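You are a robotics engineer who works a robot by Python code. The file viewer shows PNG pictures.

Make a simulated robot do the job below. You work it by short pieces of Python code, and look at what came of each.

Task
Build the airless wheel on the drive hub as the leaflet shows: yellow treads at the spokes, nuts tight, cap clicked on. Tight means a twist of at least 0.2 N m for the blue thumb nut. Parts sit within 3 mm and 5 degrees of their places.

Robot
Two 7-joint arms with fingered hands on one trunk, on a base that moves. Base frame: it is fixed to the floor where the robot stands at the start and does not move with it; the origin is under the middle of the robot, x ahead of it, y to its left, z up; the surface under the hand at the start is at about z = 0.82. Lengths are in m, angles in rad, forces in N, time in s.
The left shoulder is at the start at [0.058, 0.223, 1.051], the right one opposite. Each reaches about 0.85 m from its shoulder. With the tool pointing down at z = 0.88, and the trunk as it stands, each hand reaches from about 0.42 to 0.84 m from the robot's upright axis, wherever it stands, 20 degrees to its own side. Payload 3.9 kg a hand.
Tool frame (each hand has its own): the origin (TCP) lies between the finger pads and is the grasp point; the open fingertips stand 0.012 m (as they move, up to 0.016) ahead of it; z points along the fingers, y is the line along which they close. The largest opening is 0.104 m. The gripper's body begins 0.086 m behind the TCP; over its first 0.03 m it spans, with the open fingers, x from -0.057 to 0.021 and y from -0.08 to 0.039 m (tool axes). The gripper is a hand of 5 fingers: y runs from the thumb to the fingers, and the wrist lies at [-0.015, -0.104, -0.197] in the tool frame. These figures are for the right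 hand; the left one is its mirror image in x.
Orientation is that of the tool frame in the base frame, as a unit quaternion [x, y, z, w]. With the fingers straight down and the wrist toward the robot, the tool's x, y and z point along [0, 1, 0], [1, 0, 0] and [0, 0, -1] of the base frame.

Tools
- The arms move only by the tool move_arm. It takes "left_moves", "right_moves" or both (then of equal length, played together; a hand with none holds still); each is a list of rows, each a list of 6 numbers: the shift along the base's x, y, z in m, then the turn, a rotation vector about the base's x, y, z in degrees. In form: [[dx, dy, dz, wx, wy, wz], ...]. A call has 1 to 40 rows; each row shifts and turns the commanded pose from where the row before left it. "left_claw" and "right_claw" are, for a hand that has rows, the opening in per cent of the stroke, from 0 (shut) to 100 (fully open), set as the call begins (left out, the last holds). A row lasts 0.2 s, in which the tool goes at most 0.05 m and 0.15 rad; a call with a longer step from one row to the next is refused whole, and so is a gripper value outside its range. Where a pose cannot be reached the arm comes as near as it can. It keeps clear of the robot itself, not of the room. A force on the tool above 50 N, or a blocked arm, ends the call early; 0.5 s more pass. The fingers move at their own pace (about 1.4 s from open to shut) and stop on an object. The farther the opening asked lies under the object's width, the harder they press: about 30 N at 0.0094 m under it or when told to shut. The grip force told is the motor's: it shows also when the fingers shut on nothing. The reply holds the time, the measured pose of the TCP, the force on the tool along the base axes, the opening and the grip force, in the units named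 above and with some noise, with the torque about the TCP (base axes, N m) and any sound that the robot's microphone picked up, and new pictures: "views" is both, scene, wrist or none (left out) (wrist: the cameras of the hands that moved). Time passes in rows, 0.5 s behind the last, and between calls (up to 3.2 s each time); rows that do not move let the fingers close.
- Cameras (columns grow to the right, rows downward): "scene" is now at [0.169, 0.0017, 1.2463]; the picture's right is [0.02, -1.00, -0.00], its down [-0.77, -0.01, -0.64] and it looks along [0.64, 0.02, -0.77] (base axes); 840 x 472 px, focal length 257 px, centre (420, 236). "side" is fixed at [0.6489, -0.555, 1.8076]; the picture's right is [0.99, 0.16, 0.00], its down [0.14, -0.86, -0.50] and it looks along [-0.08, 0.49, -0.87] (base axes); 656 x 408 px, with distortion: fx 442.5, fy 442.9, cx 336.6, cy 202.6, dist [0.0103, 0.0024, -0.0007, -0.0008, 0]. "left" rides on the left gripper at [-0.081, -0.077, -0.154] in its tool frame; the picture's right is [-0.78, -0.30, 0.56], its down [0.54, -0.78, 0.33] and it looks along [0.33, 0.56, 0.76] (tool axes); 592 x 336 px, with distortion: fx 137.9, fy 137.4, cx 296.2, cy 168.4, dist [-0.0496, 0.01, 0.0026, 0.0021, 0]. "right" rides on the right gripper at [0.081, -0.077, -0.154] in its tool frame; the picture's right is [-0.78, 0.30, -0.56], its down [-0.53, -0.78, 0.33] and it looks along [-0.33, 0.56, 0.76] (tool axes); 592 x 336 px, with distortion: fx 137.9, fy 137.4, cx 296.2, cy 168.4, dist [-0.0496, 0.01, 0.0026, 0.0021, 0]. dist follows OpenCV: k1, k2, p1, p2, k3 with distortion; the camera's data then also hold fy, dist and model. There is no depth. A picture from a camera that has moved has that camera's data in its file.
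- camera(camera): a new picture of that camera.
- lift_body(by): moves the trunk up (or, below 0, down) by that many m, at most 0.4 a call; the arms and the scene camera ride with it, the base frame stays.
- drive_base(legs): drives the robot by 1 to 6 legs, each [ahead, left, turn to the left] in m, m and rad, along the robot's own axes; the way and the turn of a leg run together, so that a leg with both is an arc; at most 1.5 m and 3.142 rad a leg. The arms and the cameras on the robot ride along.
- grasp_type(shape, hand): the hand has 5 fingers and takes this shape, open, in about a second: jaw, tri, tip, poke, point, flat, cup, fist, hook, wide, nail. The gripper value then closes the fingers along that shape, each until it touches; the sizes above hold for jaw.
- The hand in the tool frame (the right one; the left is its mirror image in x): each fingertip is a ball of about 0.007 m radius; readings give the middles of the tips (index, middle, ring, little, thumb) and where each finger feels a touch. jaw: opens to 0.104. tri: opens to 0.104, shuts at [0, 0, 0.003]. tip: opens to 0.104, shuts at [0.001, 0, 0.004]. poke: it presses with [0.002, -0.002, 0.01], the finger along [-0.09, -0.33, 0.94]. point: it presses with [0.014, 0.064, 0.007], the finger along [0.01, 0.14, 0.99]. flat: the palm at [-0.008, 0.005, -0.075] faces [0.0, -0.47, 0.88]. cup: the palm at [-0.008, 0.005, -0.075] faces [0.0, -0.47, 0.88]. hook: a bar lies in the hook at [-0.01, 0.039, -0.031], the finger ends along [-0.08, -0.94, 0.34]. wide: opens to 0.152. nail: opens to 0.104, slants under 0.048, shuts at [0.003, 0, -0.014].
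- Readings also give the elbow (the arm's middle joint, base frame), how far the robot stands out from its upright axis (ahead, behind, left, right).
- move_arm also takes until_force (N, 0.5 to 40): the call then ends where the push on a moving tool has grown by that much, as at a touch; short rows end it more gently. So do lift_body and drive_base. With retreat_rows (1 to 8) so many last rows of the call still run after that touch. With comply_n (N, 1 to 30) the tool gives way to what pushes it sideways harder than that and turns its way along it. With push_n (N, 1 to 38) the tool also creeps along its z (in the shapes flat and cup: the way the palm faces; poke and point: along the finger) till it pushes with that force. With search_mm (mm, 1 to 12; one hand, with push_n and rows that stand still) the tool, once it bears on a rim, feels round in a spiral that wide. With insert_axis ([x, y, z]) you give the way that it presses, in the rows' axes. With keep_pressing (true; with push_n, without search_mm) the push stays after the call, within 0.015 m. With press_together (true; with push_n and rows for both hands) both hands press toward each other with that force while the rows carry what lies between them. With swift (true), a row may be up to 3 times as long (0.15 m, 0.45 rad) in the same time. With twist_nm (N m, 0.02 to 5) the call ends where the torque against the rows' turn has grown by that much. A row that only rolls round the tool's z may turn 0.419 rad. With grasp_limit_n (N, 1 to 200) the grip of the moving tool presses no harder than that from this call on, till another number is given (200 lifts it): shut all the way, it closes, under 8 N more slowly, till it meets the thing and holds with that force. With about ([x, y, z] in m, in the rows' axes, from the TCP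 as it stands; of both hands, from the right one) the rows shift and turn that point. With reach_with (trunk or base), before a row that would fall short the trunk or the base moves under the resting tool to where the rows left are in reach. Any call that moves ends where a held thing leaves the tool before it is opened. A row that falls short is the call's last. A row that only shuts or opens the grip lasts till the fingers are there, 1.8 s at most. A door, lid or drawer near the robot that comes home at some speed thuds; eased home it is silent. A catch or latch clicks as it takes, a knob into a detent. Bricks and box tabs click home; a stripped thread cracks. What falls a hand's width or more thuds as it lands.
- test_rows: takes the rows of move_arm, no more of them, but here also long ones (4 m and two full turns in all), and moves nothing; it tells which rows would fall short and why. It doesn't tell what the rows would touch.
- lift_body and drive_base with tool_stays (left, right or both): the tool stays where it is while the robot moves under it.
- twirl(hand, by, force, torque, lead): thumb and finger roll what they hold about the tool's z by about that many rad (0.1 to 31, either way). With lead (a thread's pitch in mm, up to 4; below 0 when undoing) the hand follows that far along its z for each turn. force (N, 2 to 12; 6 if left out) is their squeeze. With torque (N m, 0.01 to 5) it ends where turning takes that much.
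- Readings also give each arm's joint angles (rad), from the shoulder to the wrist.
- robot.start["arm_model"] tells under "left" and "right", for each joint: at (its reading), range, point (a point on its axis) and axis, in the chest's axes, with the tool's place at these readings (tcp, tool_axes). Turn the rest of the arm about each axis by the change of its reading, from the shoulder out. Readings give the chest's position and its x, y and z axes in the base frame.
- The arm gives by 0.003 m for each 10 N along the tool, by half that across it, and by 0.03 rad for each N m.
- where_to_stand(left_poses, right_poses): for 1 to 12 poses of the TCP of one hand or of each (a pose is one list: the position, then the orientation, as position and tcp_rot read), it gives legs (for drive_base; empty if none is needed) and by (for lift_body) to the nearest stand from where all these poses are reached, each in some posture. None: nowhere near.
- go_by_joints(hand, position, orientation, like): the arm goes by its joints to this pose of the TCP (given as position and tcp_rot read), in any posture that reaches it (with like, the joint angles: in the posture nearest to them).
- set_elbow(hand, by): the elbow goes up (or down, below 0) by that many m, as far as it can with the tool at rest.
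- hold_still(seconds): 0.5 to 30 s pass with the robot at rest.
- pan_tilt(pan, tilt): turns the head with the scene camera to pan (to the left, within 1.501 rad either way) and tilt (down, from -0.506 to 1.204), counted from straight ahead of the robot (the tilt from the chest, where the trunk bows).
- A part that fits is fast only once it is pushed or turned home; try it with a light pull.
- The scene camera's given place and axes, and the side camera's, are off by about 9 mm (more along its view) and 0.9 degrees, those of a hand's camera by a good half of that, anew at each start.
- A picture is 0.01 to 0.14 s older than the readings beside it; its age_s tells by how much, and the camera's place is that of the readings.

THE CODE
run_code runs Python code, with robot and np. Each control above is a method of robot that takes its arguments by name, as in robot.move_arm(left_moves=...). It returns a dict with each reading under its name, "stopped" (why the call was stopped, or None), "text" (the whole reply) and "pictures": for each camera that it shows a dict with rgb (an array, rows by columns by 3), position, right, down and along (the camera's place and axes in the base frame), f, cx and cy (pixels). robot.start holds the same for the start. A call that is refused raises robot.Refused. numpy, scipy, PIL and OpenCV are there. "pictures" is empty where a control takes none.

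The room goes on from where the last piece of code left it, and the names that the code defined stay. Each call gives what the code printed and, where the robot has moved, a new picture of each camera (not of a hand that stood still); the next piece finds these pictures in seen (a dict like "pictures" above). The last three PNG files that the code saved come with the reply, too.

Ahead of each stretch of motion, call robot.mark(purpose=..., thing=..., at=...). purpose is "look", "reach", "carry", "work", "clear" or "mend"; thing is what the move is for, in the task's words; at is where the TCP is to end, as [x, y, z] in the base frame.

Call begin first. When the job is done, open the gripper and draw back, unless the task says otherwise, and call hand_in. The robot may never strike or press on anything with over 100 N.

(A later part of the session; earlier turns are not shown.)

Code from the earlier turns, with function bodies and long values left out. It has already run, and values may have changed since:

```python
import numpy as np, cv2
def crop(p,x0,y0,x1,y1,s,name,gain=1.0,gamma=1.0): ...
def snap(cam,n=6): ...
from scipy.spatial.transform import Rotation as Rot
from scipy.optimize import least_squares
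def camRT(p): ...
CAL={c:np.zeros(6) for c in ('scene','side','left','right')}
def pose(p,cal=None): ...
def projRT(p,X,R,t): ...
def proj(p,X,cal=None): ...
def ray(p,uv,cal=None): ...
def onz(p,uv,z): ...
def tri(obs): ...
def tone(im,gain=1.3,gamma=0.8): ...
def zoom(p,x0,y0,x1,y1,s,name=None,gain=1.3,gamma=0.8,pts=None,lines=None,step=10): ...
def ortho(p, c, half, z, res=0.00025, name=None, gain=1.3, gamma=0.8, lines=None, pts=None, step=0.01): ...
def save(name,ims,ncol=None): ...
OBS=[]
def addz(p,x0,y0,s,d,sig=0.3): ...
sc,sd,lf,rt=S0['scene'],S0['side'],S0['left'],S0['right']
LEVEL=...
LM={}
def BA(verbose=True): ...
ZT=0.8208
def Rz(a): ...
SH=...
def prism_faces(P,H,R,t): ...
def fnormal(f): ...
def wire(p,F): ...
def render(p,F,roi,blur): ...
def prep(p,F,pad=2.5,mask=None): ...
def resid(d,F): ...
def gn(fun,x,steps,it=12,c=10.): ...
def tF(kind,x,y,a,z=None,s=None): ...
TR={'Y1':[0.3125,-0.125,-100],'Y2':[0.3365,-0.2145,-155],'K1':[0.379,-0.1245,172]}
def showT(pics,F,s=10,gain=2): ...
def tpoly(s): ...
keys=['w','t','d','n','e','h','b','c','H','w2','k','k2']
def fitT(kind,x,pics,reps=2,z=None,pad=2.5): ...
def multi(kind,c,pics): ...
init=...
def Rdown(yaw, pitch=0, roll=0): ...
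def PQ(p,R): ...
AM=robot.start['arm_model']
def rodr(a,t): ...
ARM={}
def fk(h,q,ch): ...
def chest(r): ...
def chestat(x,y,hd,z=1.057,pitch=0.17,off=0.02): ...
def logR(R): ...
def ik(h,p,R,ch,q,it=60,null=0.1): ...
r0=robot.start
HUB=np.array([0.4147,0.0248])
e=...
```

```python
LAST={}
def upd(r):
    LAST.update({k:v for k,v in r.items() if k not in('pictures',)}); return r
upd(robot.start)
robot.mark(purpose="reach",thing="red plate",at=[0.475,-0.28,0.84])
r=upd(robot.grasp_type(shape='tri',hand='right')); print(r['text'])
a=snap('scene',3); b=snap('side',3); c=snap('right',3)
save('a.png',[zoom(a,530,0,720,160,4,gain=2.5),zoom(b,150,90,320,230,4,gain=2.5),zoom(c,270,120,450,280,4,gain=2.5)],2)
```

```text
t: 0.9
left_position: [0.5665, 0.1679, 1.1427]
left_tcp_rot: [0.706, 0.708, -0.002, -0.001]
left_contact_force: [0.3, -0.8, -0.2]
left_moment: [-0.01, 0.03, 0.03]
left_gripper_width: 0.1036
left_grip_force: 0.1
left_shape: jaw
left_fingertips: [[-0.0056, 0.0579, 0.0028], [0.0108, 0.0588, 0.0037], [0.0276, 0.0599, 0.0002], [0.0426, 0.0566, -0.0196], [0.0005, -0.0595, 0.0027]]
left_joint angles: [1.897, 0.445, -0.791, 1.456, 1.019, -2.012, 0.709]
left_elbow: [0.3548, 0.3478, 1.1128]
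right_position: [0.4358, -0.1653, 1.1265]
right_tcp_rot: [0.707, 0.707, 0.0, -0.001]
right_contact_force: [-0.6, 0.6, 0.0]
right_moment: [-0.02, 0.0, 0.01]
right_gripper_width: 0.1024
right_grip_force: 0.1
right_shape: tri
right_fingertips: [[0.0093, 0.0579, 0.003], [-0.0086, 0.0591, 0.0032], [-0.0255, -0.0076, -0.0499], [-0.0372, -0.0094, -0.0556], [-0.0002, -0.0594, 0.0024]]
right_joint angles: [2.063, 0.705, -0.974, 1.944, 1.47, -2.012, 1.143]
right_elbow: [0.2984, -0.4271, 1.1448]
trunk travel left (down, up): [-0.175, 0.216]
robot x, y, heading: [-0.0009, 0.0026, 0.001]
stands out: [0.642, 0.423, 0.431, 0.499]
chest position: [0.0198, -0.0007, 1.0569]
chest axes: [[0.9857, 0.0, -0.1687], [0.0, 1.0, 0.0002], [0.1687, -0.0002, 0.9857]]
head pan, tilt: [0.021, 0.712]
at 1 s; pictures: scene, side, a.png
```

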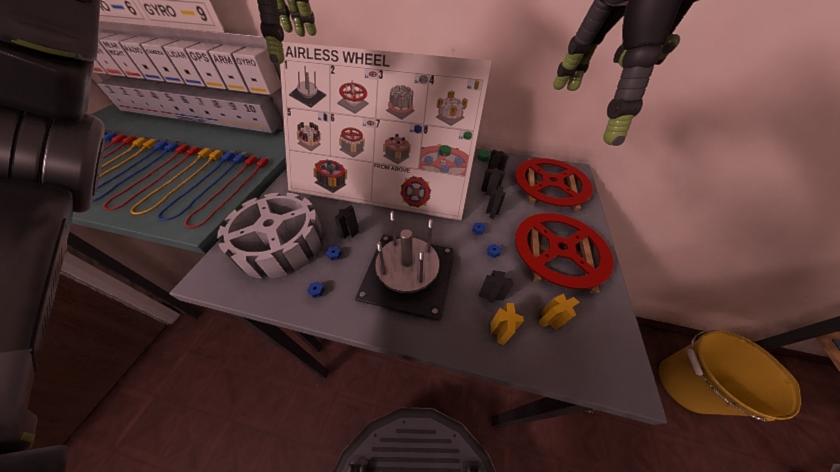

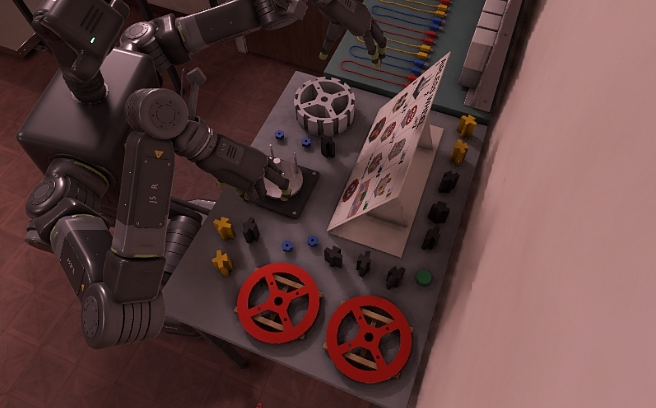

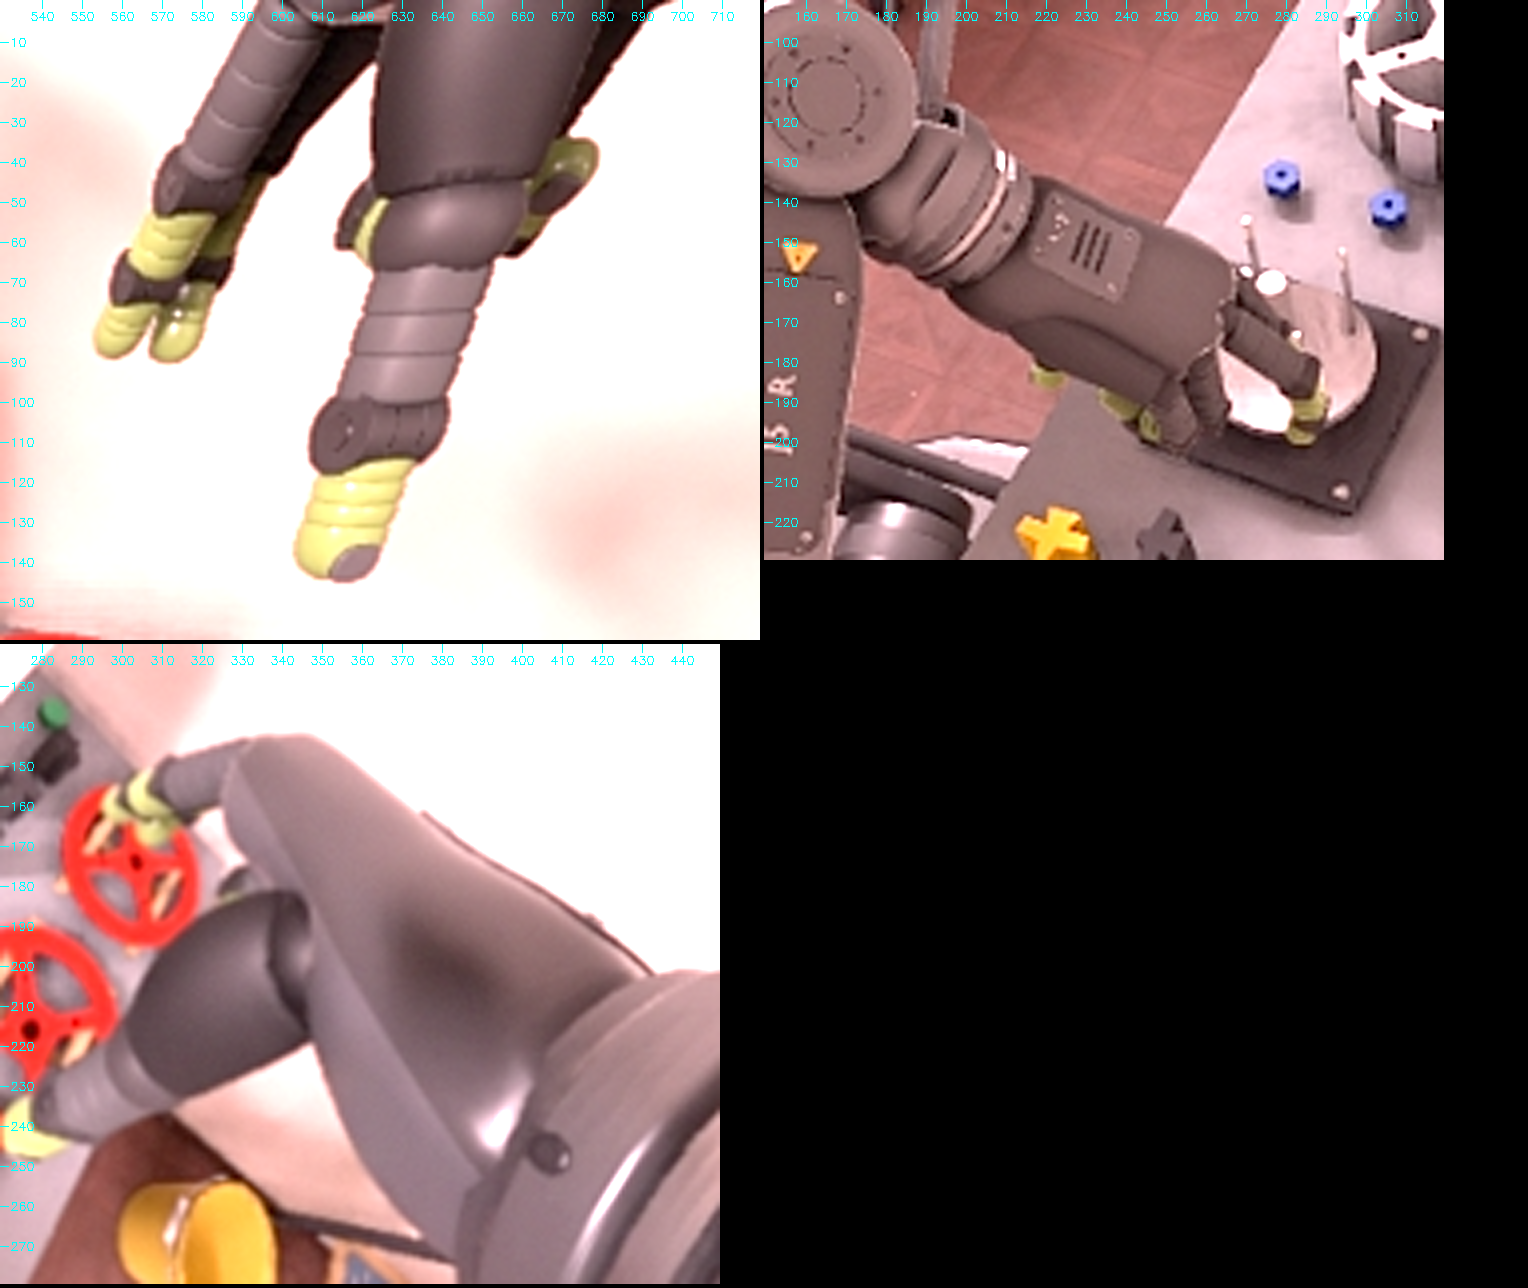

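```python
from scipy.spatial.transform import Slerp
def cur(h,r=None):
    r=r or LAST; return np.array(r[h+'_position'],float),Rot.from_quat(r[h+'_tcp_rot']).as_matrix()
def dense(W,v,w,blend):
    # W: list of (p,R). returns dense poses and cost
    P=[W[0][0]];Q=[Rot.from_matrix(W[0][1]).as_quat()]
    for (p0,R0),(p1,R1) in zip(W[:-1],W[1:]):
        rv=logR(R1@R0.T); c=max(np.linalg.norm(np.array(p1)-p0)/v,np.linalg.norm(rv)/w); n=max(1,int(np.ceil(c*20)))
        for k in range(1,n+1):
            P.append(p0+(np.array(p1)-p0)*k/n); q=(Rot.from_rotvec(rv*k/n)*Rot.from_matrix(R0)).as_quat(); Q.append(q if q@Q[-1]>0 else -q)
    A=np.c_[np.array(P),np.array(Q)]; m=min(int(blend/v*20),len(A)-1)
    if len(W)>2 and m>0:
        E=np.r_[2*A[0]-A[m:0:-1],A,2*A[-1]-A[-2:-m-2:-1]]
        A=np.stack([np.convolve(E[:,j],np.ones(2*m+1)/(2*m+1),'valid') for j in range(7)],1)
    return A
def poses(W,v=0.04,w=0.13,blend=0.03,N=None):
    W=[(np.array(p,float),R) for p,R in W]
    A=dense(W,v,w,blend); Rr=Rot.from_quat(A[:,3:])
    c=np.maximum(np.linalg.norm(np.diff(A[:,:3],axis=0),axis=1)/v,(Rr[1:]*Rr[:-1].inv()).magnitude()/w); s=np.r_[0,np.cumsum(c+1e-9)]
    def prof(n): 
        k=np.arange(n); return np.minimum(1,np.minimum((k+1)/2.5,(n-k)/3.2))
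    if N is None:
        N=1
        while prof(N).sum()<s[-1]: N+=1
    t=np.r_[0,np.cumsum(prof(N))]; t=t/t[-1]*s[-1]
    B=np.stack([np.interp(t,s,A[:,j]) for j in range(7)],1)
    return B[:,:3],Rot.from_quat(B[:,3:])
def torows(P,Rr): return np.c_[np.diff(P,axis=0),np.degrees((Rr[1:]*Rr[:-1].inv()).as_rotvec())].tolist()
def rows(h,W,**k): return torows(*poses([cur(h)]+list(W),**k))
def brief(r,hs=('left','right')):
    print('t',r.get('t'),'stopped:',r['stopped'])
    for h in hs:
        p,R=cur(h,r); print(' ',h,p,'yaw %.1f'%np.degrees(np.arctan2(R[1,1],R[0,1])),'z',R[:,2].round(3),'F',r[h+'_contact_force'],'M',r[h+'_moment'],'w',r[h+'_gripper_width'],'g',r[h+'_grip_force'],'\n    q',r[h+'_joint angles'],'elb',r[h+'_elbow'])
    known=set(robot.start)
    for k in r:
        if k not in known: print('  *',k,r[k])
def go(h,W,claw=None,v=0.04,w=0.13,blend=0.03,tail=0,quiet=False,**k):
    R=rows(h,W,v=v,w=w,blend=blend)+[[0]*6]*tail
    kw={h+'_moves':R}
    if claw is not None: kw[h+'_claw']=claw
    r=upd(robot.move_arm(**kw,**k))
    if not quiet: brief(r,(h,)); print('    err mm',(cur(h)[0]-W[-1][0])*1000,'deg',np.degrees(logR(cur(h)[1]@W[-1][1].T)).round(2),'rows',len(R))
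    return r
def test(h,W,**k):
    r=robot.test_rows(**{h+'_moves':rows(h,W,**k)}); print(r['text']); return r
def pol(a,r=1): return r*np.array([np.cos(np.radians(a)),np.sin(np.radians(a))])
TA=-12.8
g1=LM['p1C'][:2]+pol(TA,0.0795)
W=[(np.r_[g1,0.93],Rdown(TA)),(np.r_[g1,0.875],Rdown(TA))]
test('right',W)
robot.mark(purpose="reach",thing="red plate",at=[*map(float,g1),0.84])
r=go('right',W,claw=37); print(r['right_fingertips'])
```

```text
every row is in reach
right fingertips at the last pose, as now bent (base frame): [[0.61, -0.302, 0.873], [0.607, -0.32, 0.872], [0.538, -0.321, 0.926], [0.535, -0.332, 0.932], [0.494, -0.285, 0.874]]
t 3.9 stopped: None
  right [ 0.5506 -0.2971  0.8767] yaw -12.4 z [ 0.002  0.004 -1.   ] F [-0.6, 0.2, -0.7] M [0.01, 0.03, 0.0] w 0.0392 g 0.0 
    q [1.644, 1.073, -1.381, 1.932, 0.997, -1.374, 1.096] elb [0.2317, -0.5003, 1.0396]
  * right joints allow a turn about the tool's z of [2.443, -3.491]
    err mm [-1.9963  0.4359  1.7   ] deg [ 0.23 -0.11  0.37] rows 10
[[0.0091, 0.026, 0.0038], [-0.0087, 0.0263, 0.0026], [-0.0245, -0.0074, -0.0563], [-0.0364, -0.008, -0.0607], [-0.0003, -0.0269, 0.0029]]
at 4 s; pictures: scene, right, side
```

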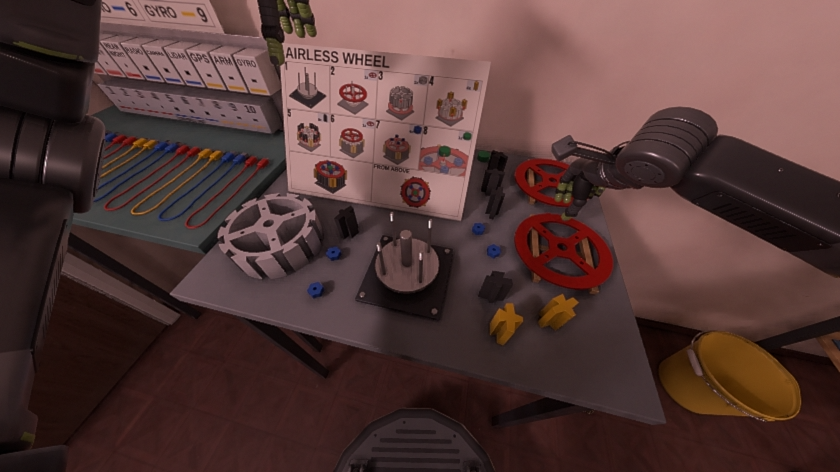

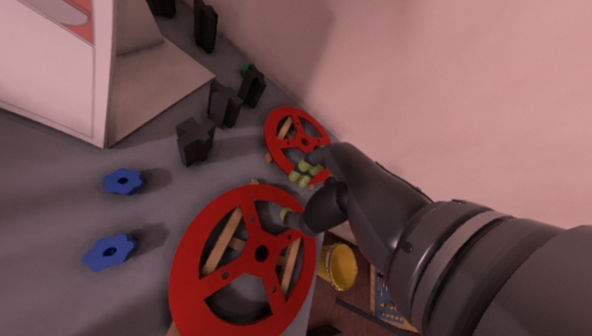

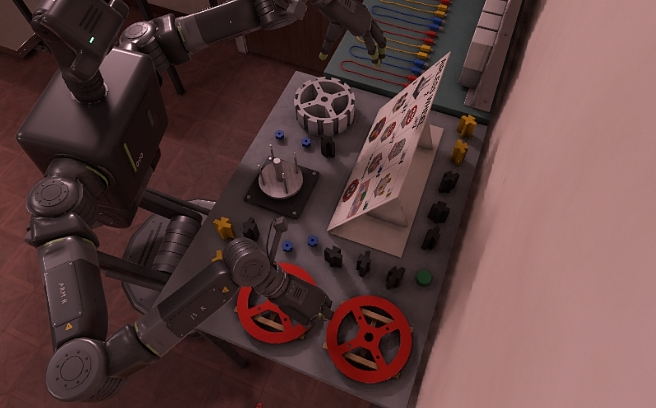

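```python
rr=robot.camera(camera='right'); print({k:v for k,v in rr.items() if k!='pictures'})
for i in range(3):
    p=robot.camera(camera='right')['pictures']['right']; print(p['position'],p['along'],p['age_s'])
MNT={}
for h in ('left','right'):
    p,R=cur(h,robot.start); Rc,tc=camRT(robot.start['pictures'][h]); MNT[h]=(R.T@Rc,R.T@(tc-p)); print(h,MNT[h])
def tcp_from(p):
    Rc,tc=camRT(p); M,o=MNT[p['cam']]; R=Rc@M.T; return tc-R@o,R
def look(*cams,n=4):
    out=[]
    for c in cams:
        p=snap(c,n); out.append(p)
        if c in MNT:
            t,R=tcp_from(p); LAST[c+'_position']=t; LAST[c+'_tcp_rot']=Rot.from_matrix(R).as_quat(); p['tcp']=(t,R); p['tips']=np.array(LAST[c+'_fingertips'])
    return out if len(out)>1 else out[0]
r1,s1,d1=look('right','scene','side'); print(cur('right'),np.r_[g1,0.875],s1['position'],s1['along'])
def tipsW(h): p,R=cur(h); return np.array(LAST[h+'_fingertips'])@R.T+p
def ball(p,c,r):
    t=pose(p)[1]; d=(c-t)/np.linalg.norm(c-t); e1=np.cross(d,[0.1,0.2,1]); e1/=np.linalg.norm(e1); e2=np.cross(d,e1); a=np.linspace(0,2*np.pi,25)[:,None]
    return proj(p,c+r*(np.cos(a)*e1+np.sin(a)*e2))
def tipl(p,h,idx=(0,1,4)): T=tipsW(h); return [ball(p,T[i],0.008 if i==4 else 0.007) for i in idx]
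L=np.array([v for k,v in LM.items()])
zoom(r1,70,60,360,336,5,'a.png',pts=proj(r1,L),lines=tipl(r1,'right'),gain=1.8)
save('b.png',[zoom(s1,540,160,620,235,9,lines=tipl(s1,'right'),gain=2.5),zoom(d1,280,270,350,345,9,lines=tipl(d1,'right'),gain=2.5)])
```

```text
{'stopped': None, 'text': 'taken', 'taken': ''}
[ 0.4935 -0.2016  1.029 ] [ 0.471  -0.4456 -0.7613] 0.02
[ 0.4935 -0.2016  1.029 ] [ 0.471  -0.4456 -0.7613] 0.02
[ 0.4935 -0.2016  1.029 ] [ 0.471  -0.4456 -0.7613] 0.02
left (array([[-0.7745,  0.5371,  0.3341],
       [-0.2976, -0.7755,  0.5568],
       [ 0.5582,  0.3318,  0.7605]]), array([-0.0796, -0.0781, -0.1544]))
right (array([[-0.7775, -0.5335, -0.333 ],
       [ 0.2957, -0.7775,  0.555 ],
       [-0.555 ,  0.3331,  0.7623]]), array([ 0.0796, -0.0779, -0.1554]))
(array([ 0.5526, -0.2962,  0.8737]), array([[ 0.217 ,  0.9762,  0.0019],
       [ 0.9762, -0.217 , -0.0002],
       [ 0.0002,  0.0019, -1.    ]])) [ 0.5526 -0.2975  0.875 ] [0.1684 0.001  1.2474] [ 0.6371  0.0167 -0.7706]
at 4 s; pictures: a.png, b.png
```

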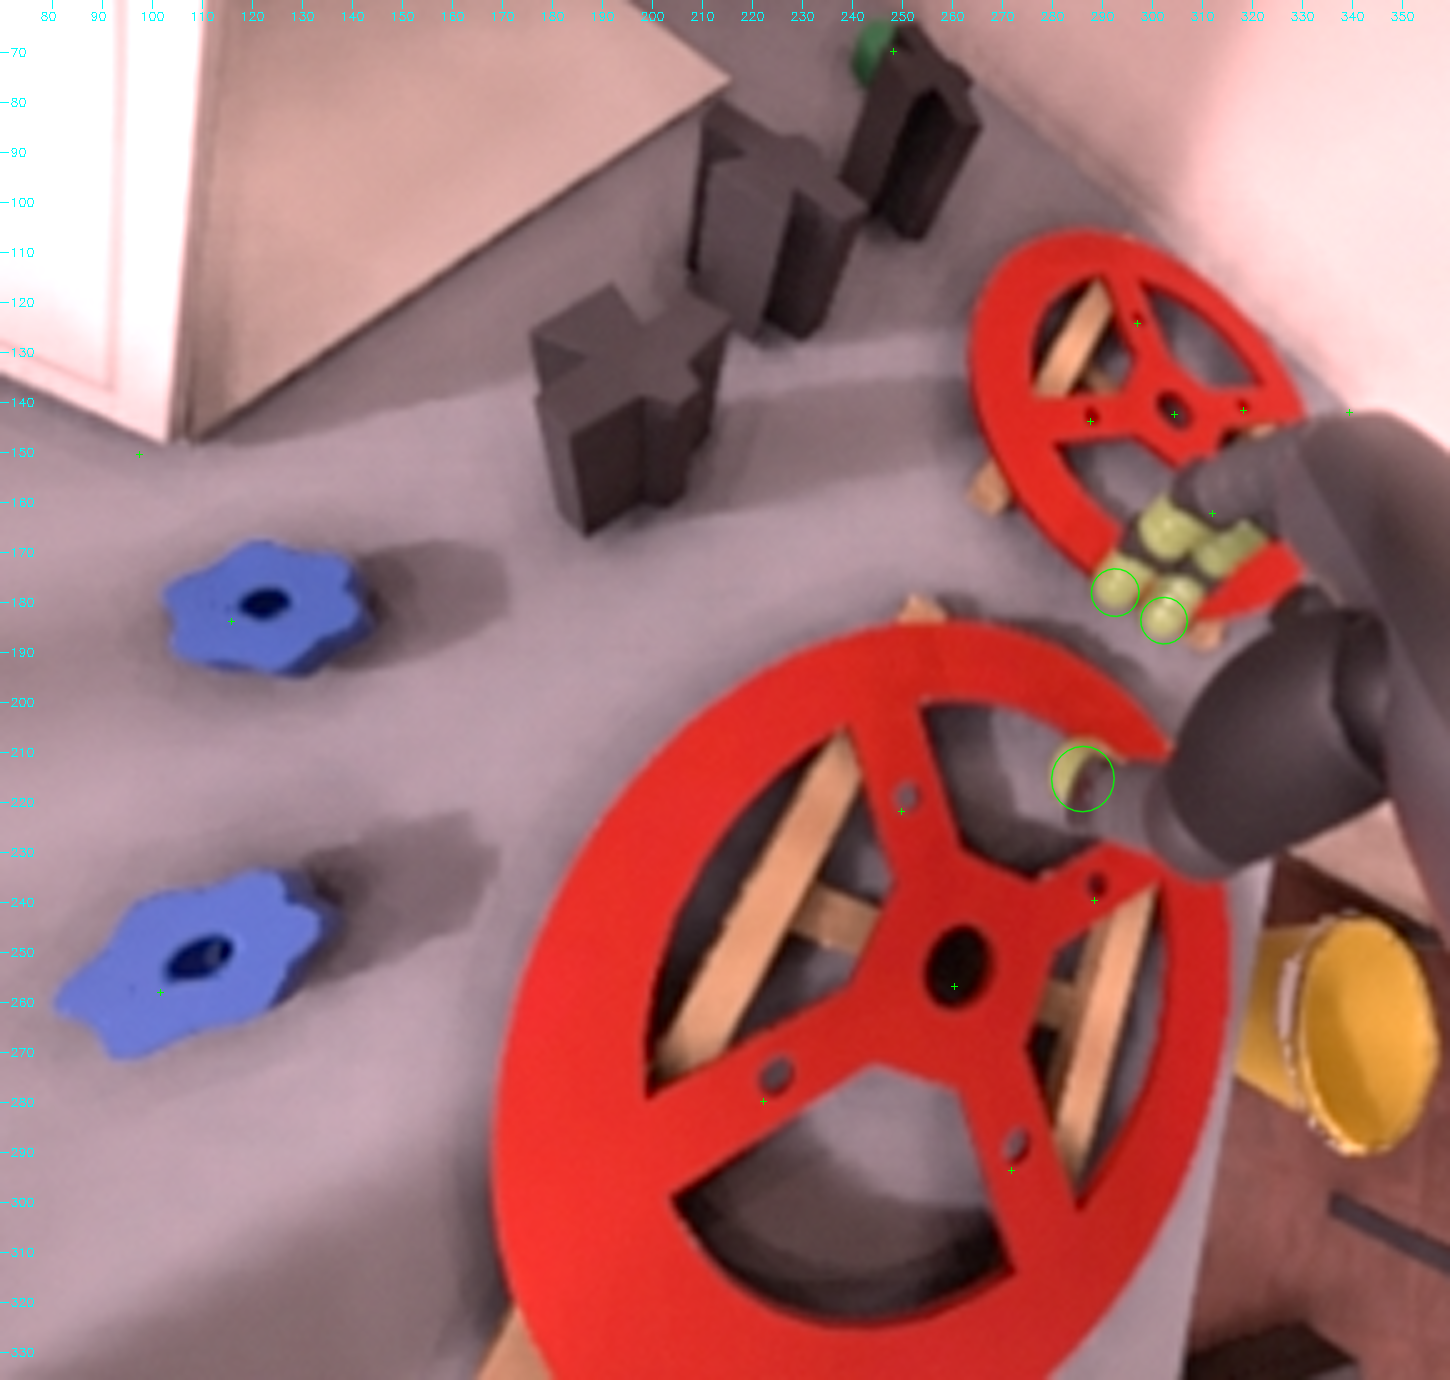

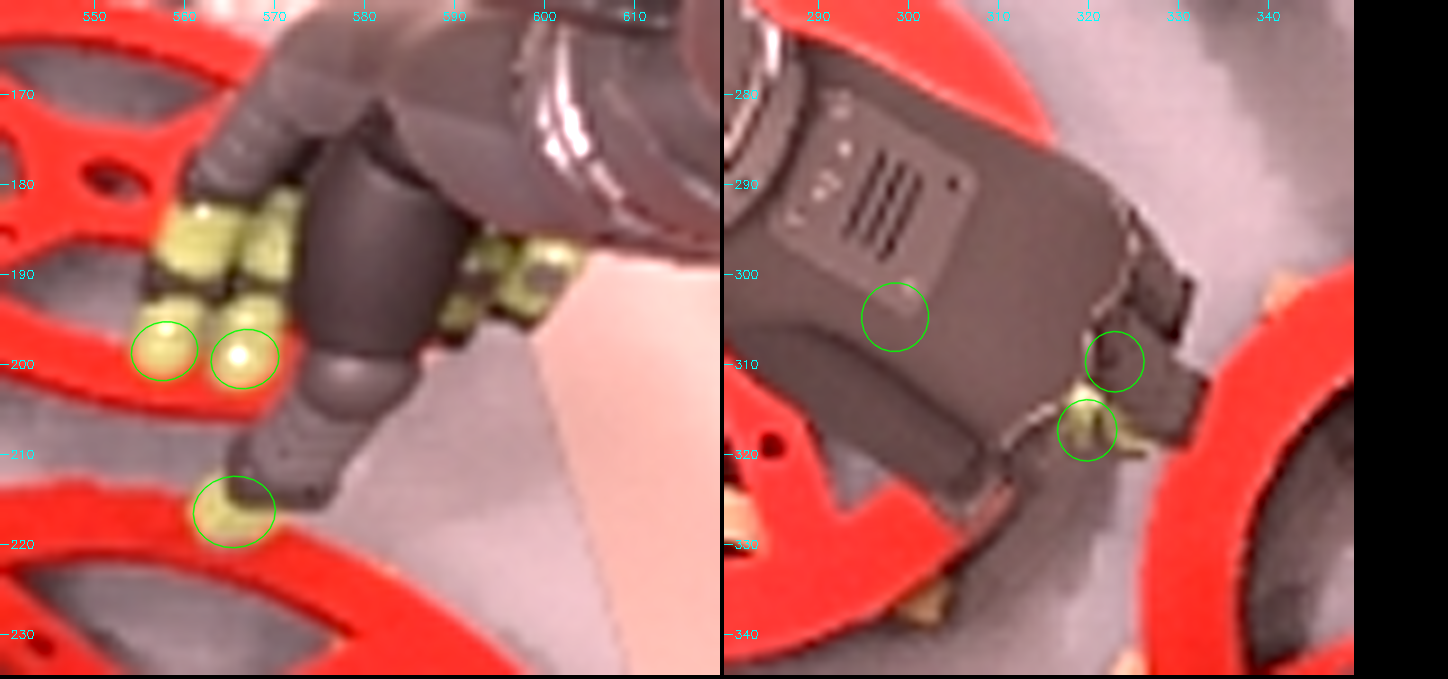

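```python
print(seen['right']['position'],seen['right']['along'],seen['right']['age_s'])
p,R=cur('right',r); Rc,tc=camRT(seen['right']); print(R.T@(tc-p),R.T@Rc)
print(fk('right',r['right_joint angles'],chest(r))[0], r['chest position'])
print(c['position'],c['along'], robot.start['pictures']['right']['position'])
print([k for k in dir(robot) if not k.startswith('_')])
```

```text
[ 0.4935 -0.2016  1.029 ] [ 0.471  -0.4456 -0.7613] 0.02
[ 0.0816 -0.0762 -0.152 ] [[-0.7757 -0.5335 -0.3371]
 [ 0.2938 -0.7781  0.5552]
 [-0.5585  0.3316  0.7604]]
[ 0.5484 -0.2961  0.8777] [0.02, -0.0007, 1.0579]
[ 0.3583 -0.0855  1.282 ] [ 0.5531 -0.3341 -0.7632] [ 0.3579 -0.0852  1.282 ]
['Refused', 'start']
at 4 s; pictures: none, as the robot has not moved
```

```python
addz(r1,70,60,5,dict(nC=(263,603),nD=(198,958),p1C=(958,966),p1FL=(905,798),p1FR=(1097,885),p1NL=(775,1075),p1NR=(1015,1144),p2C=(1174,410),p2FL=(1137,320),p2FR=(1244,407),p2NL=(1091,416),lfBR=(165,445)),0.4)
KN=[] # known 3D points (pic,X,uv,sigma)
T=tipsW('right')
zz=lambda v,x0,y0,s:(np.array(v,float)+.5)/s-.5+[x0,y0]
KN+=[(r1,T[0],zz((1114,585),70,60,5),0.6),(r1,T[1],zz((1164,616),70,60,5),0.6),(r1,T[4],zz((1083,768),70,60,5),0.8)]
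KN+=[(s1,T[0],zz((163,348),540,160,9),0.9),(s1,T[1],zz((241,355),540,160,9),0.9),(s1,T[4],zz((230,513),540,160,9),1.0)]
for k in ('p1C','p2C'): pass
def BA(verbose=True):
    from scipy.sparse import lil_matrix
    cams=list(CAL); names=sorted({o[1] for o in OBS}); pics=[]
    for o in OBS+KN:
        if not any(o[0] is p for p in pics): pics.append(o[0])
    X0=[]
    for n in names:
        ob=[(o[0],o[2]) for o in OBS if o[1]==n]
        X0.append(LM[n] if n in LM else (tri(ob) if len(ob)>1 else onz(ob[0][0],ob[0][1],0.88)))
    npc=len(pics); o0=24+6*npc
    x0=np.r_[np.concatenate([CAL[c] for c in cams]),np.zeros(6*npc),np.ravel(X0)]
    ix={n:i for i,n in enumerate(names)}
    G=[]
    for p in pics:
        ob=[o for o in OBS if o[0] is p]; kn=[o for o in KN if o[0] is p]
        G.append((camRT(p),np.array([ix[o[1]] for o in ob],int),np.array([o[1] for o in kn]).reshape(-1,3),np.array([o[2] for o in ob+kn]),np.array([o[3] for o in ob+kn])[:,None],[o[1] for o in ob]+['known']*len(kn)))
    def f(x,det=False):
        cal={c:x[6*i:6*i+6] for i,c in enumerate(cams)}; X=x[o0:].reshape(-1,3); r=[]
        for j,(p,g) in enumerate(zip(pics,G)):
            c=cal[p['cam']]+x[24+6*j:30+6*j]; R,t=g[0]
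            r.append(((projRT(p,np.r_[X[g[1]],g[2]],R@Rot.from_rotvec(c[:3]).as_matrix(),t+R@c[3:])-g[3])/g[4]).ravel())
        if det: return r
        for j,p in enumerate(pics): r.append(x[24+6*j:30+6*j]/(np.array([.002]*3+[.0007]*3)*(0.02 if p['cam']=='side' else 1)))
        for c in cams:
            k=1 if c in('scene','side') else .55
            r.append(cal[c]/(k*np.array([.009,.009,.009,.005,.005,.007])))
        for L in LEVEL:
            z=np.array([X[ix[n],2] for n in L if n in ix]); r.append((z-z.mean())/0.0002)
        return np.concatenate(r)
    s=least_squares(f,x0,loss='soft_l1',x_scale=0.005)
    for i,c in enumerate(cams): CAL[c]=s.x[6*i:6*i+6].copy()
    for n in names: LM[n]=s.x[o0:].reshape(-1,3)[ix[n]].copy()
    for j,p in enumerate(pics): p['Rfix'],p['tfix']=pose(p,CAL[p['cam']]+s.x[24+6*j:30+6*j])
    r=f(s.x,True)
    if verbose:
        for j,(p,g,e) in enumerate(zip(pics,G,r)):
            e=e.reshape(-1,2); print(p['cam'],len(e),'rms px %.2f'%np.sqrt(np.mean((e*g[4])**2)),'slack',(s.x[24+6*j:30+6*j]*1000).round(1),[(n,(a*sg).round(1).tolist()) for n,a,sg in zip(g[5],e,g[4]) if np.linalg.norm(a)>2.2])
        for c in cams: print(c,CAL[c])
LM0={k:v.copy() for k,v in LM.items()}
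BA()
for n in ('axle','cC','p1C','p2C','nA','nD','tbFR','tbNL','cap','lfTR','sbFL','tipFL','sFL'): print(n,LM[n],(LM[n]-LM0[n])*1000)
```

```text
scene 37 rms px 0.15 slack [-0.3  0.  -0.2 -0.1  0.1  0. ] []
side 31 rms px 0.20 slack [-0.  0.  0. -0.  0. -0.] []
left 23 rms px 0.24 slack [-0.4 -0.3 -0.6  0.  -0.   0. ] []
right 19 rms px 0.25 slack [ 1.   1.4  0.7  0.1 -0.6  0.2] []
right 15 rms px 0.17 slack [-0.4 -0.6 -0.9 -0.1  0.4 -0.3] []
scene 3 rms px 0.22 slack [ 0.1  0.4 -0.   0.1 -0.  -0. ] []
scene [-0.0055  0.0158 -0.0062 -0.0018  0.0064 -0.0002]
side [-0.0019  0.0064  0.0019 -0.0005  0.0021 -0.0089]
left [-0.0029 -0.002  -0.0052  0.0006 -0.0001  0.0001]
right [ 0.004   0.0045 -0.0007  0.0011 -0.0028 -0.0004]
axle [0.4155 0.0249 0.9382] [ 0.7519  0.1868 -3.1531]
cC [0.4849 0.2909 0.8784] [ 0.951   2.9253 -3.7781]
p1C [ 0.4771 -0.2825  0.8353] [ 2.0663 -2.5536 -4.1661]
p2C [ 0.6885 -0.3295  0.8353] [ 4.2687 -2.7098 -4.1515]
nA [0.453  0.1719 0.8339] [ 0.962   1.6996 -4.2932]
nD [ 0.4671 -0.1444  0.8339] [ 1.7651 -1.2902 -4.2826]
tbFR [ 0.7794 -0.4676  0.8162] [ 5.3342 -3.7631 -4.177 ]
tbNL [0.3657 0.4494 0.8162] [-0.2973  3.8687 -4.1771]
cap [ 0.7995 -0.1722  0.832 ] [ 5.0906 -0.8859 -4.0631]
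lfTR [ 0.7016 -0.1191  1.0851] [ 3.4978 -0.5982 -1.5325]
sbFL [0.4539 0.0492 0.8595] [ 1.1958  0.4783 -3.9847]
tipFL [0.4547 0.0493 0.9455] [ 1.082   0.458  -3.0657]
sFL [0.4936 0.074  0.8286] [ 1.5666  0.8354 -4.3433]
at 4 s; pictures: none, as the robot has not moved
```

```python
def grip(h,claw,**k):
    r=upd(robot.move_arm(**{h+'_moves':[[0]*6],h+'_claw':claw},**k)); brief(r,(h,)); print('    tips',r[h+'_fingertips']); return r
def mark(purpose,thing,at): robot.mark(purpose=purpose,thing=thing,at=[round(float(a),4) for a in at])
g1=LM['p1C'][:2]+pol(TA,0.080)
mark('reach','red plate',np.r_[g1,0.836])
r=go('right',[(np.r_[g1,0.855],Rdown(TA)),(np.r_[g1,0.8362],Rdown(TA))],v=0.015,blend=0.005,until_force=6,views='wrist')
p,R=cur('right',r); Rc,tc=camRT(r['pictures']['right']); print(R.T@(tc-p))
if not r['stopped']:
    r=grip('right',0,views='wrist')
    p,R=cur('right',r); Rc,tc=camRT(r['pictures']['right']); print(R.T@(tc-p))
r2=look('right'); print(cur('right'))
zoom(r2,130,60,360,336,5,'a.png',pts=proj(r2,np.array(list(LM.values()))),lines=tipl(r2,'right'),gain=1.8)
```

```text
t 6.0 stopped: None
  right [ 0.5554 -0.3014  0.8398] yaw -12.9 z [-0.001  0.004 -1.   ] F [0.2, 0.2, -1.2] M [-0.02, -0.02, 0.01] w 0.0392 g 0.0 
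    q [1.569, 1.077, -1.403, 1.913, 0.929, -1.304, 1.122] elb [0.2268, -0.5021, 1.0263]
  * right joints allow a turn about the tool's z of [2.269, -3.491]
    err mm [ 0.2498 -1.1998  3.6   ] deg [ 0.25  0.05 -0.11] rows 5
[ 0.081  -0.0768 -0.1529]
t 7.3 stopped: None
  right [ 0.5553 -0.3014  0.8396] yaw -12.9 z [-0.001  0.004 -1.   ] F [-0.4, -0.9, -0.6] M [-0.02, 0.01, 0.0] w 0.0164 g 29.9 
    q [1.569, 1.077, -1.403, 1.913, 0.929, -1.304, 1.122] elb [0.2268, -0.5021, 1.0263]
  * left_mean force [0.43, -0.02, 0.01]
  * right_mean force [-0.15, 0.16, 0.12]
  * right_touch [[0.0085, 0.0086, 0.005], [-0.0077, 0.009, 0.0037], None, None, [0.0006, -0.0123, 0.003]]
  * right joints allow a turn about the tool's z of [2.269, -3.491]
    tips [[0.008, 0.0135, 0.0036], [-0.0086, 0.0132, 0.0039], [-0.0252, -0.0069, -0.0569], [-0.0355, -0.0073, -0.063], [-0.0001, -0.017, 0.0028]]
[ 0.0811 -0.0768 -0.1528]
(array([ 0.5566, -0.3006,  0.8372]), array([[ 0.2244,  0.9745, -0.0009],
       [ 0.9745, -0.2244,  0.0022],
       [ 0.002 , -0.0014, -1.    ]]))
at 7 s; pictures: scene, right, side, a.png
```

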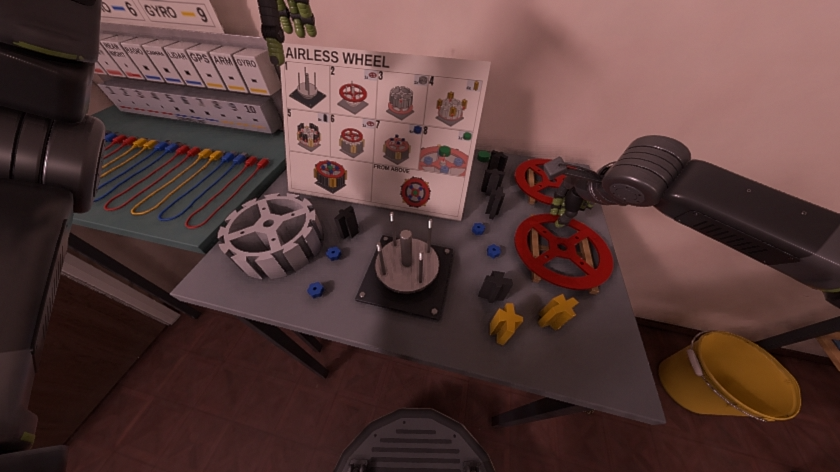

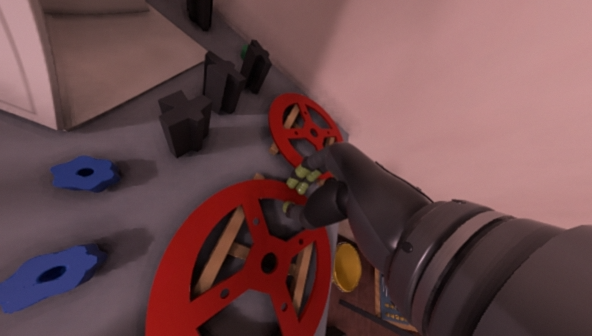

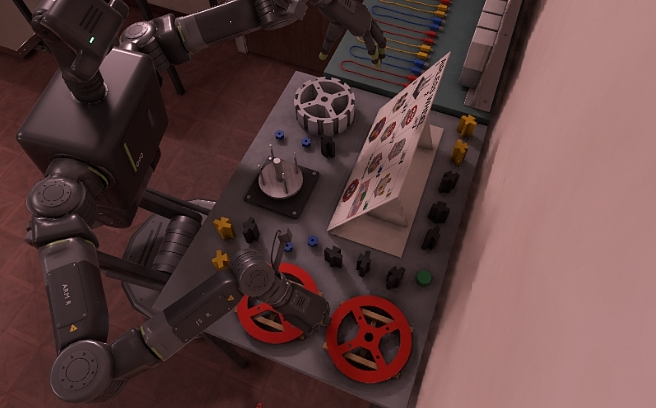

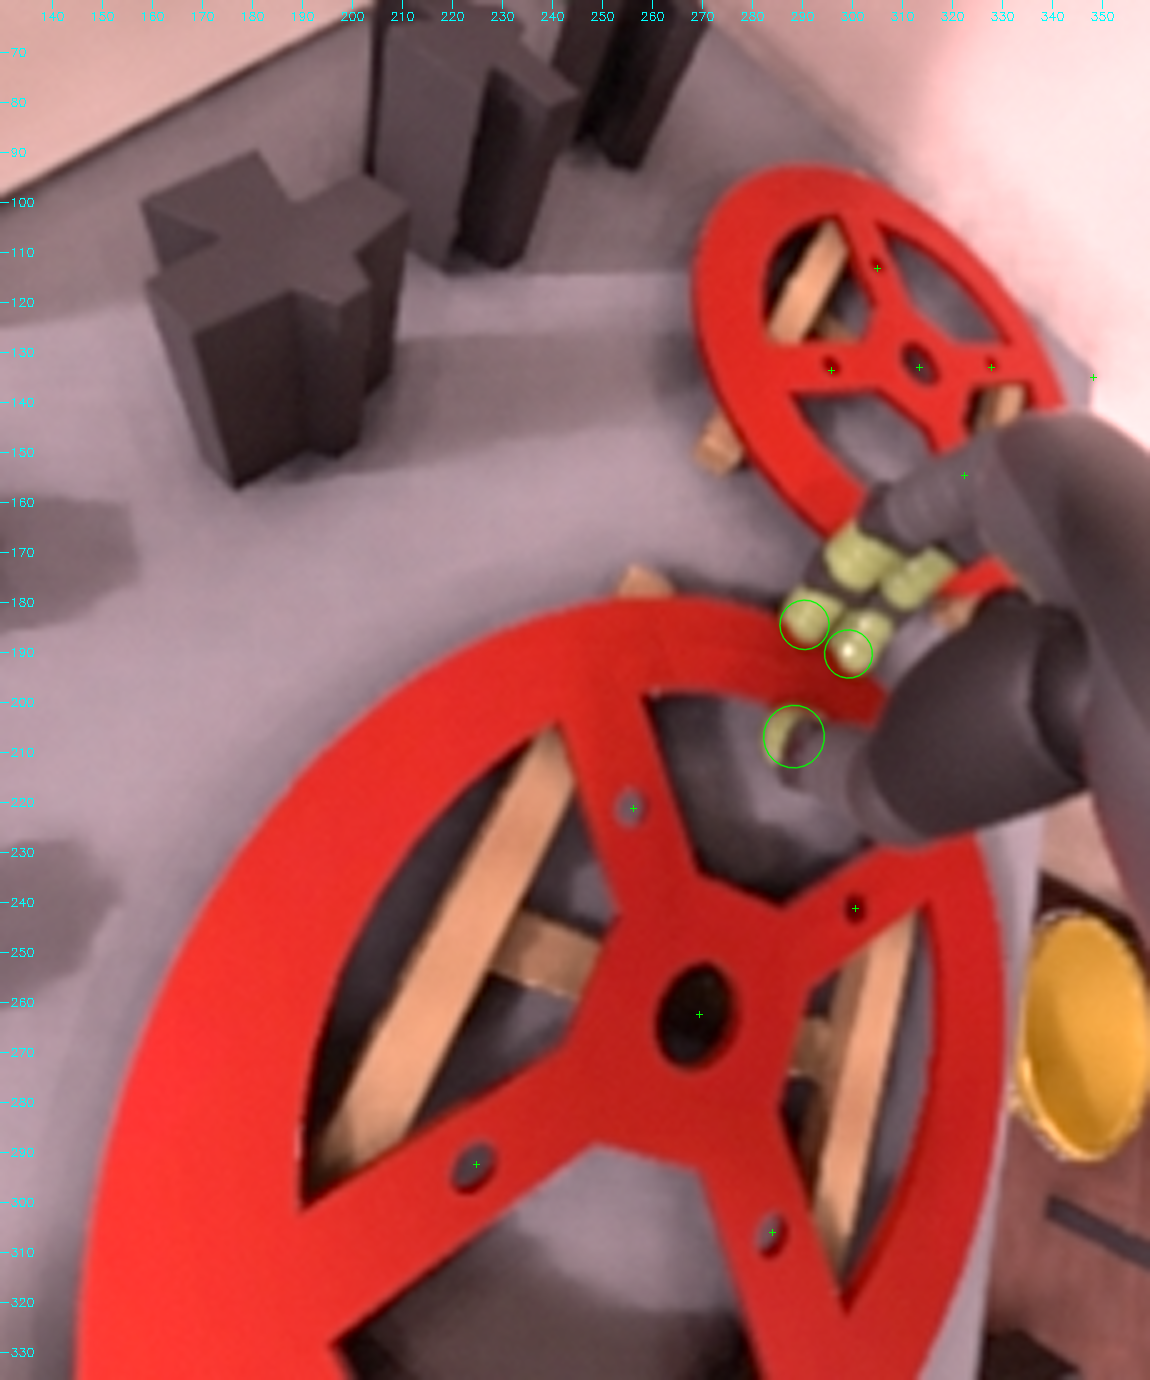

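```python
addz(r2,130,60,5,dict(p1C=(696,1015),p1FL=(629,808),p1FR=(855,908),p1NL=(473,1167),p1NR=(771,1234),p2C=(919,364),p2FL=(877,264),p2FR=(992,366),p2NL=(831,368),tbFR=(1094,372)),0.5)
mark('carry','red plate',[0.492,0.007,0.872])
p,R=cur('right')
r=go('right',[(p+[0,0,0.035],R)],v=0.015); print(r['right_fingertips'])
r3,s3=look('right','scene')
save('a.png',[zoom(r2,130,150,360,336,3,gain=1.8),zoom(r3,130,150,360,336,3,gain=1.8),zoom(s3,490,150,660,310,4,gain=1.8)],2)
```

```text
t 8.8 stopped: stopped in row 5 (right hand): the held thing left the tool; the commanded pose is now the measured one
  right [ 0.5529 -0.3023  0.8704] yaw -12.9 z [ 0.     0.003 -1.   ] F [-0.4, -0.9, -0.8] M [-0.02, 0.02, -0.02] w 0.0 g 12.6 
    q [1.649, 1.08, -1.403, 1.918, 0.995, -1.353, 1.098] elb [0.2278, -0.4995, 1.0383]
  * right joints allow a turn about the tool's z of [2.443, -3.491]
  * stopped in row 5 (right hand) the held thing left the tool; the commanded pose is now the measured one
    err mm [-3.738  -1.7121 -1.8341] deg [ 0.03 -0.07  0.05] rows 5
[[0.0098, 0.0072, 0.0039], [-0.0087, 0.0059, 0.0039], [-0.0242, -0.0074, -0.0557], [-0.0373, -0.0087, -0.0618], [0.0003, -0.0056, 0.0028]]
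at 9 s; pictures: scene, right, side, a.png
```

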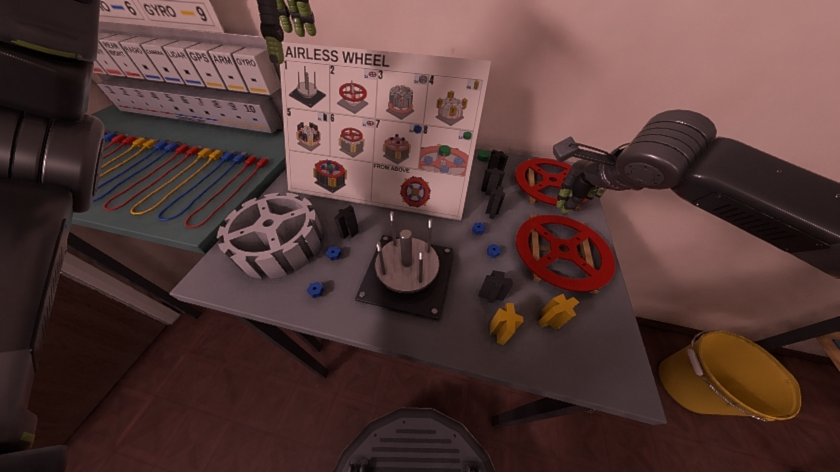

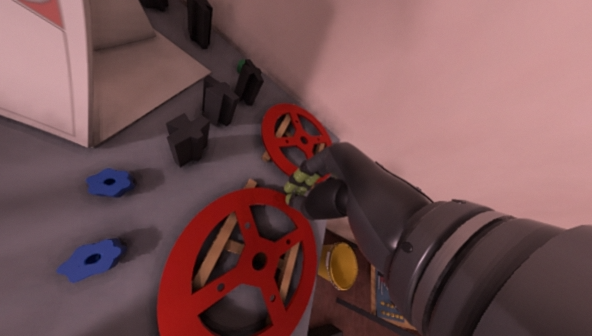

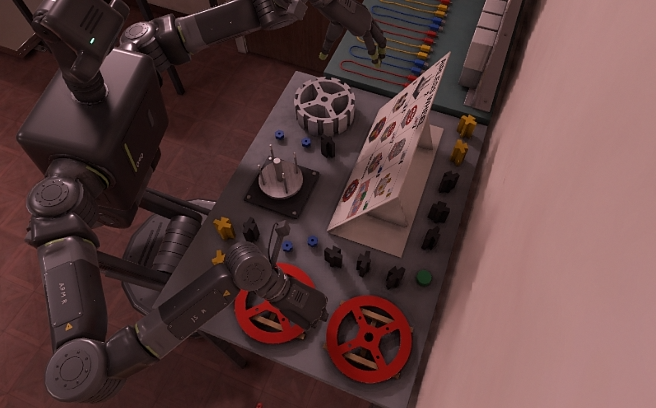

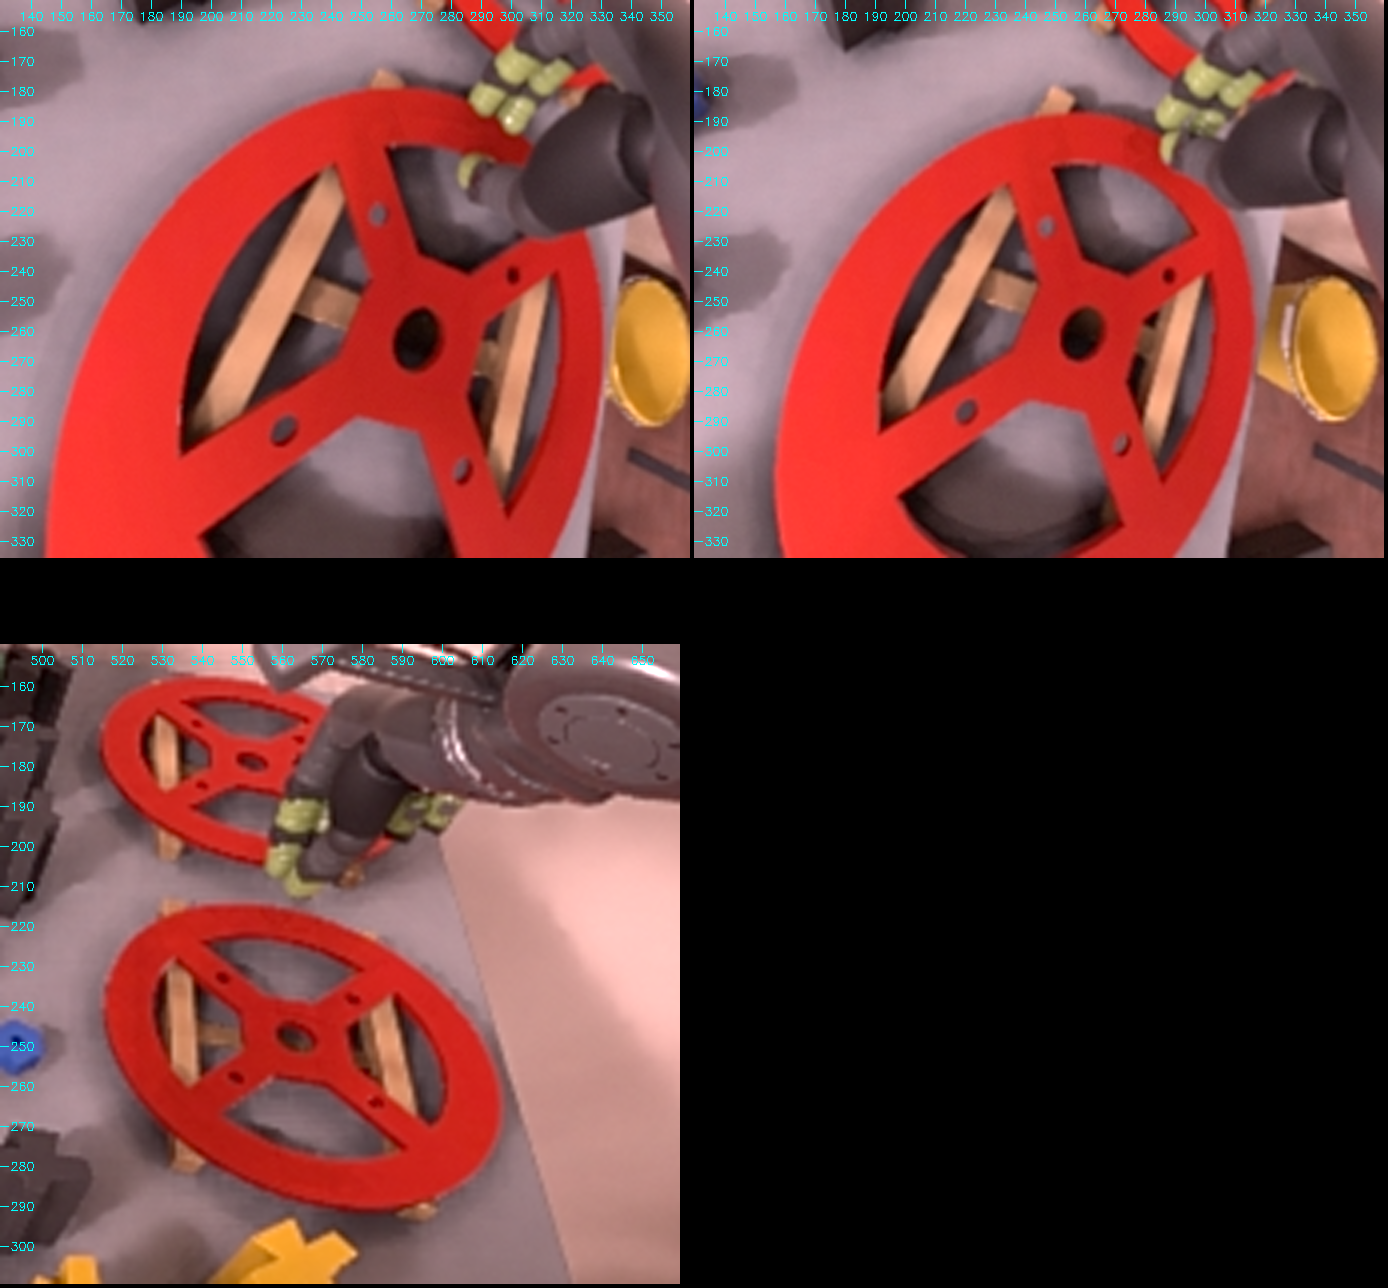

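```python
t0,R0=tcp_from(c)
def ontool(p,uv,t0,R0,x):
    t,d=ray(p,uv); tt=R0.T@(t-t0); dd=R0.T@d; return tt+dd*(x-tt[0])/dd[0]
for nm,uv,x in (('ringPIP',(261,193),-0.027),('littlePIP',(253,198),-0.042),('ringMCP',(259,180),-0.027),('midMCP',(266,171),-0.01),('midPIP',(285,186),-0.009),('littleMCP',(250,187),-0.04)):
    print(nm,ontool(b,uv,t0,R0,x))
d3=look('side')
save('a.png',[zoom(b,205,140,300,215,9,gain=2.5),zoom(s3,550,160,620,220,10,gain=2.5)])
save('b.png',[ortho(p,LM['p1C'],0.11,LM['p1C'][2],0.0003) for p in (s3,r3)],2)
```

```text
ringPIP [-0.027   0.0267 -0.029 ]
littlePIP [-0.042   0.0172 -0.0346]
ringMCP [-0.027   0.0294 -0.0714]
midMCP [-0.01    0.0376 -0.0749]
midPIP [-0.009   0.0656 -0.0335]
littleMCP [-0.04    0.0168 -0.067 ]
at 9 s; pictures: a.png, b.png
```

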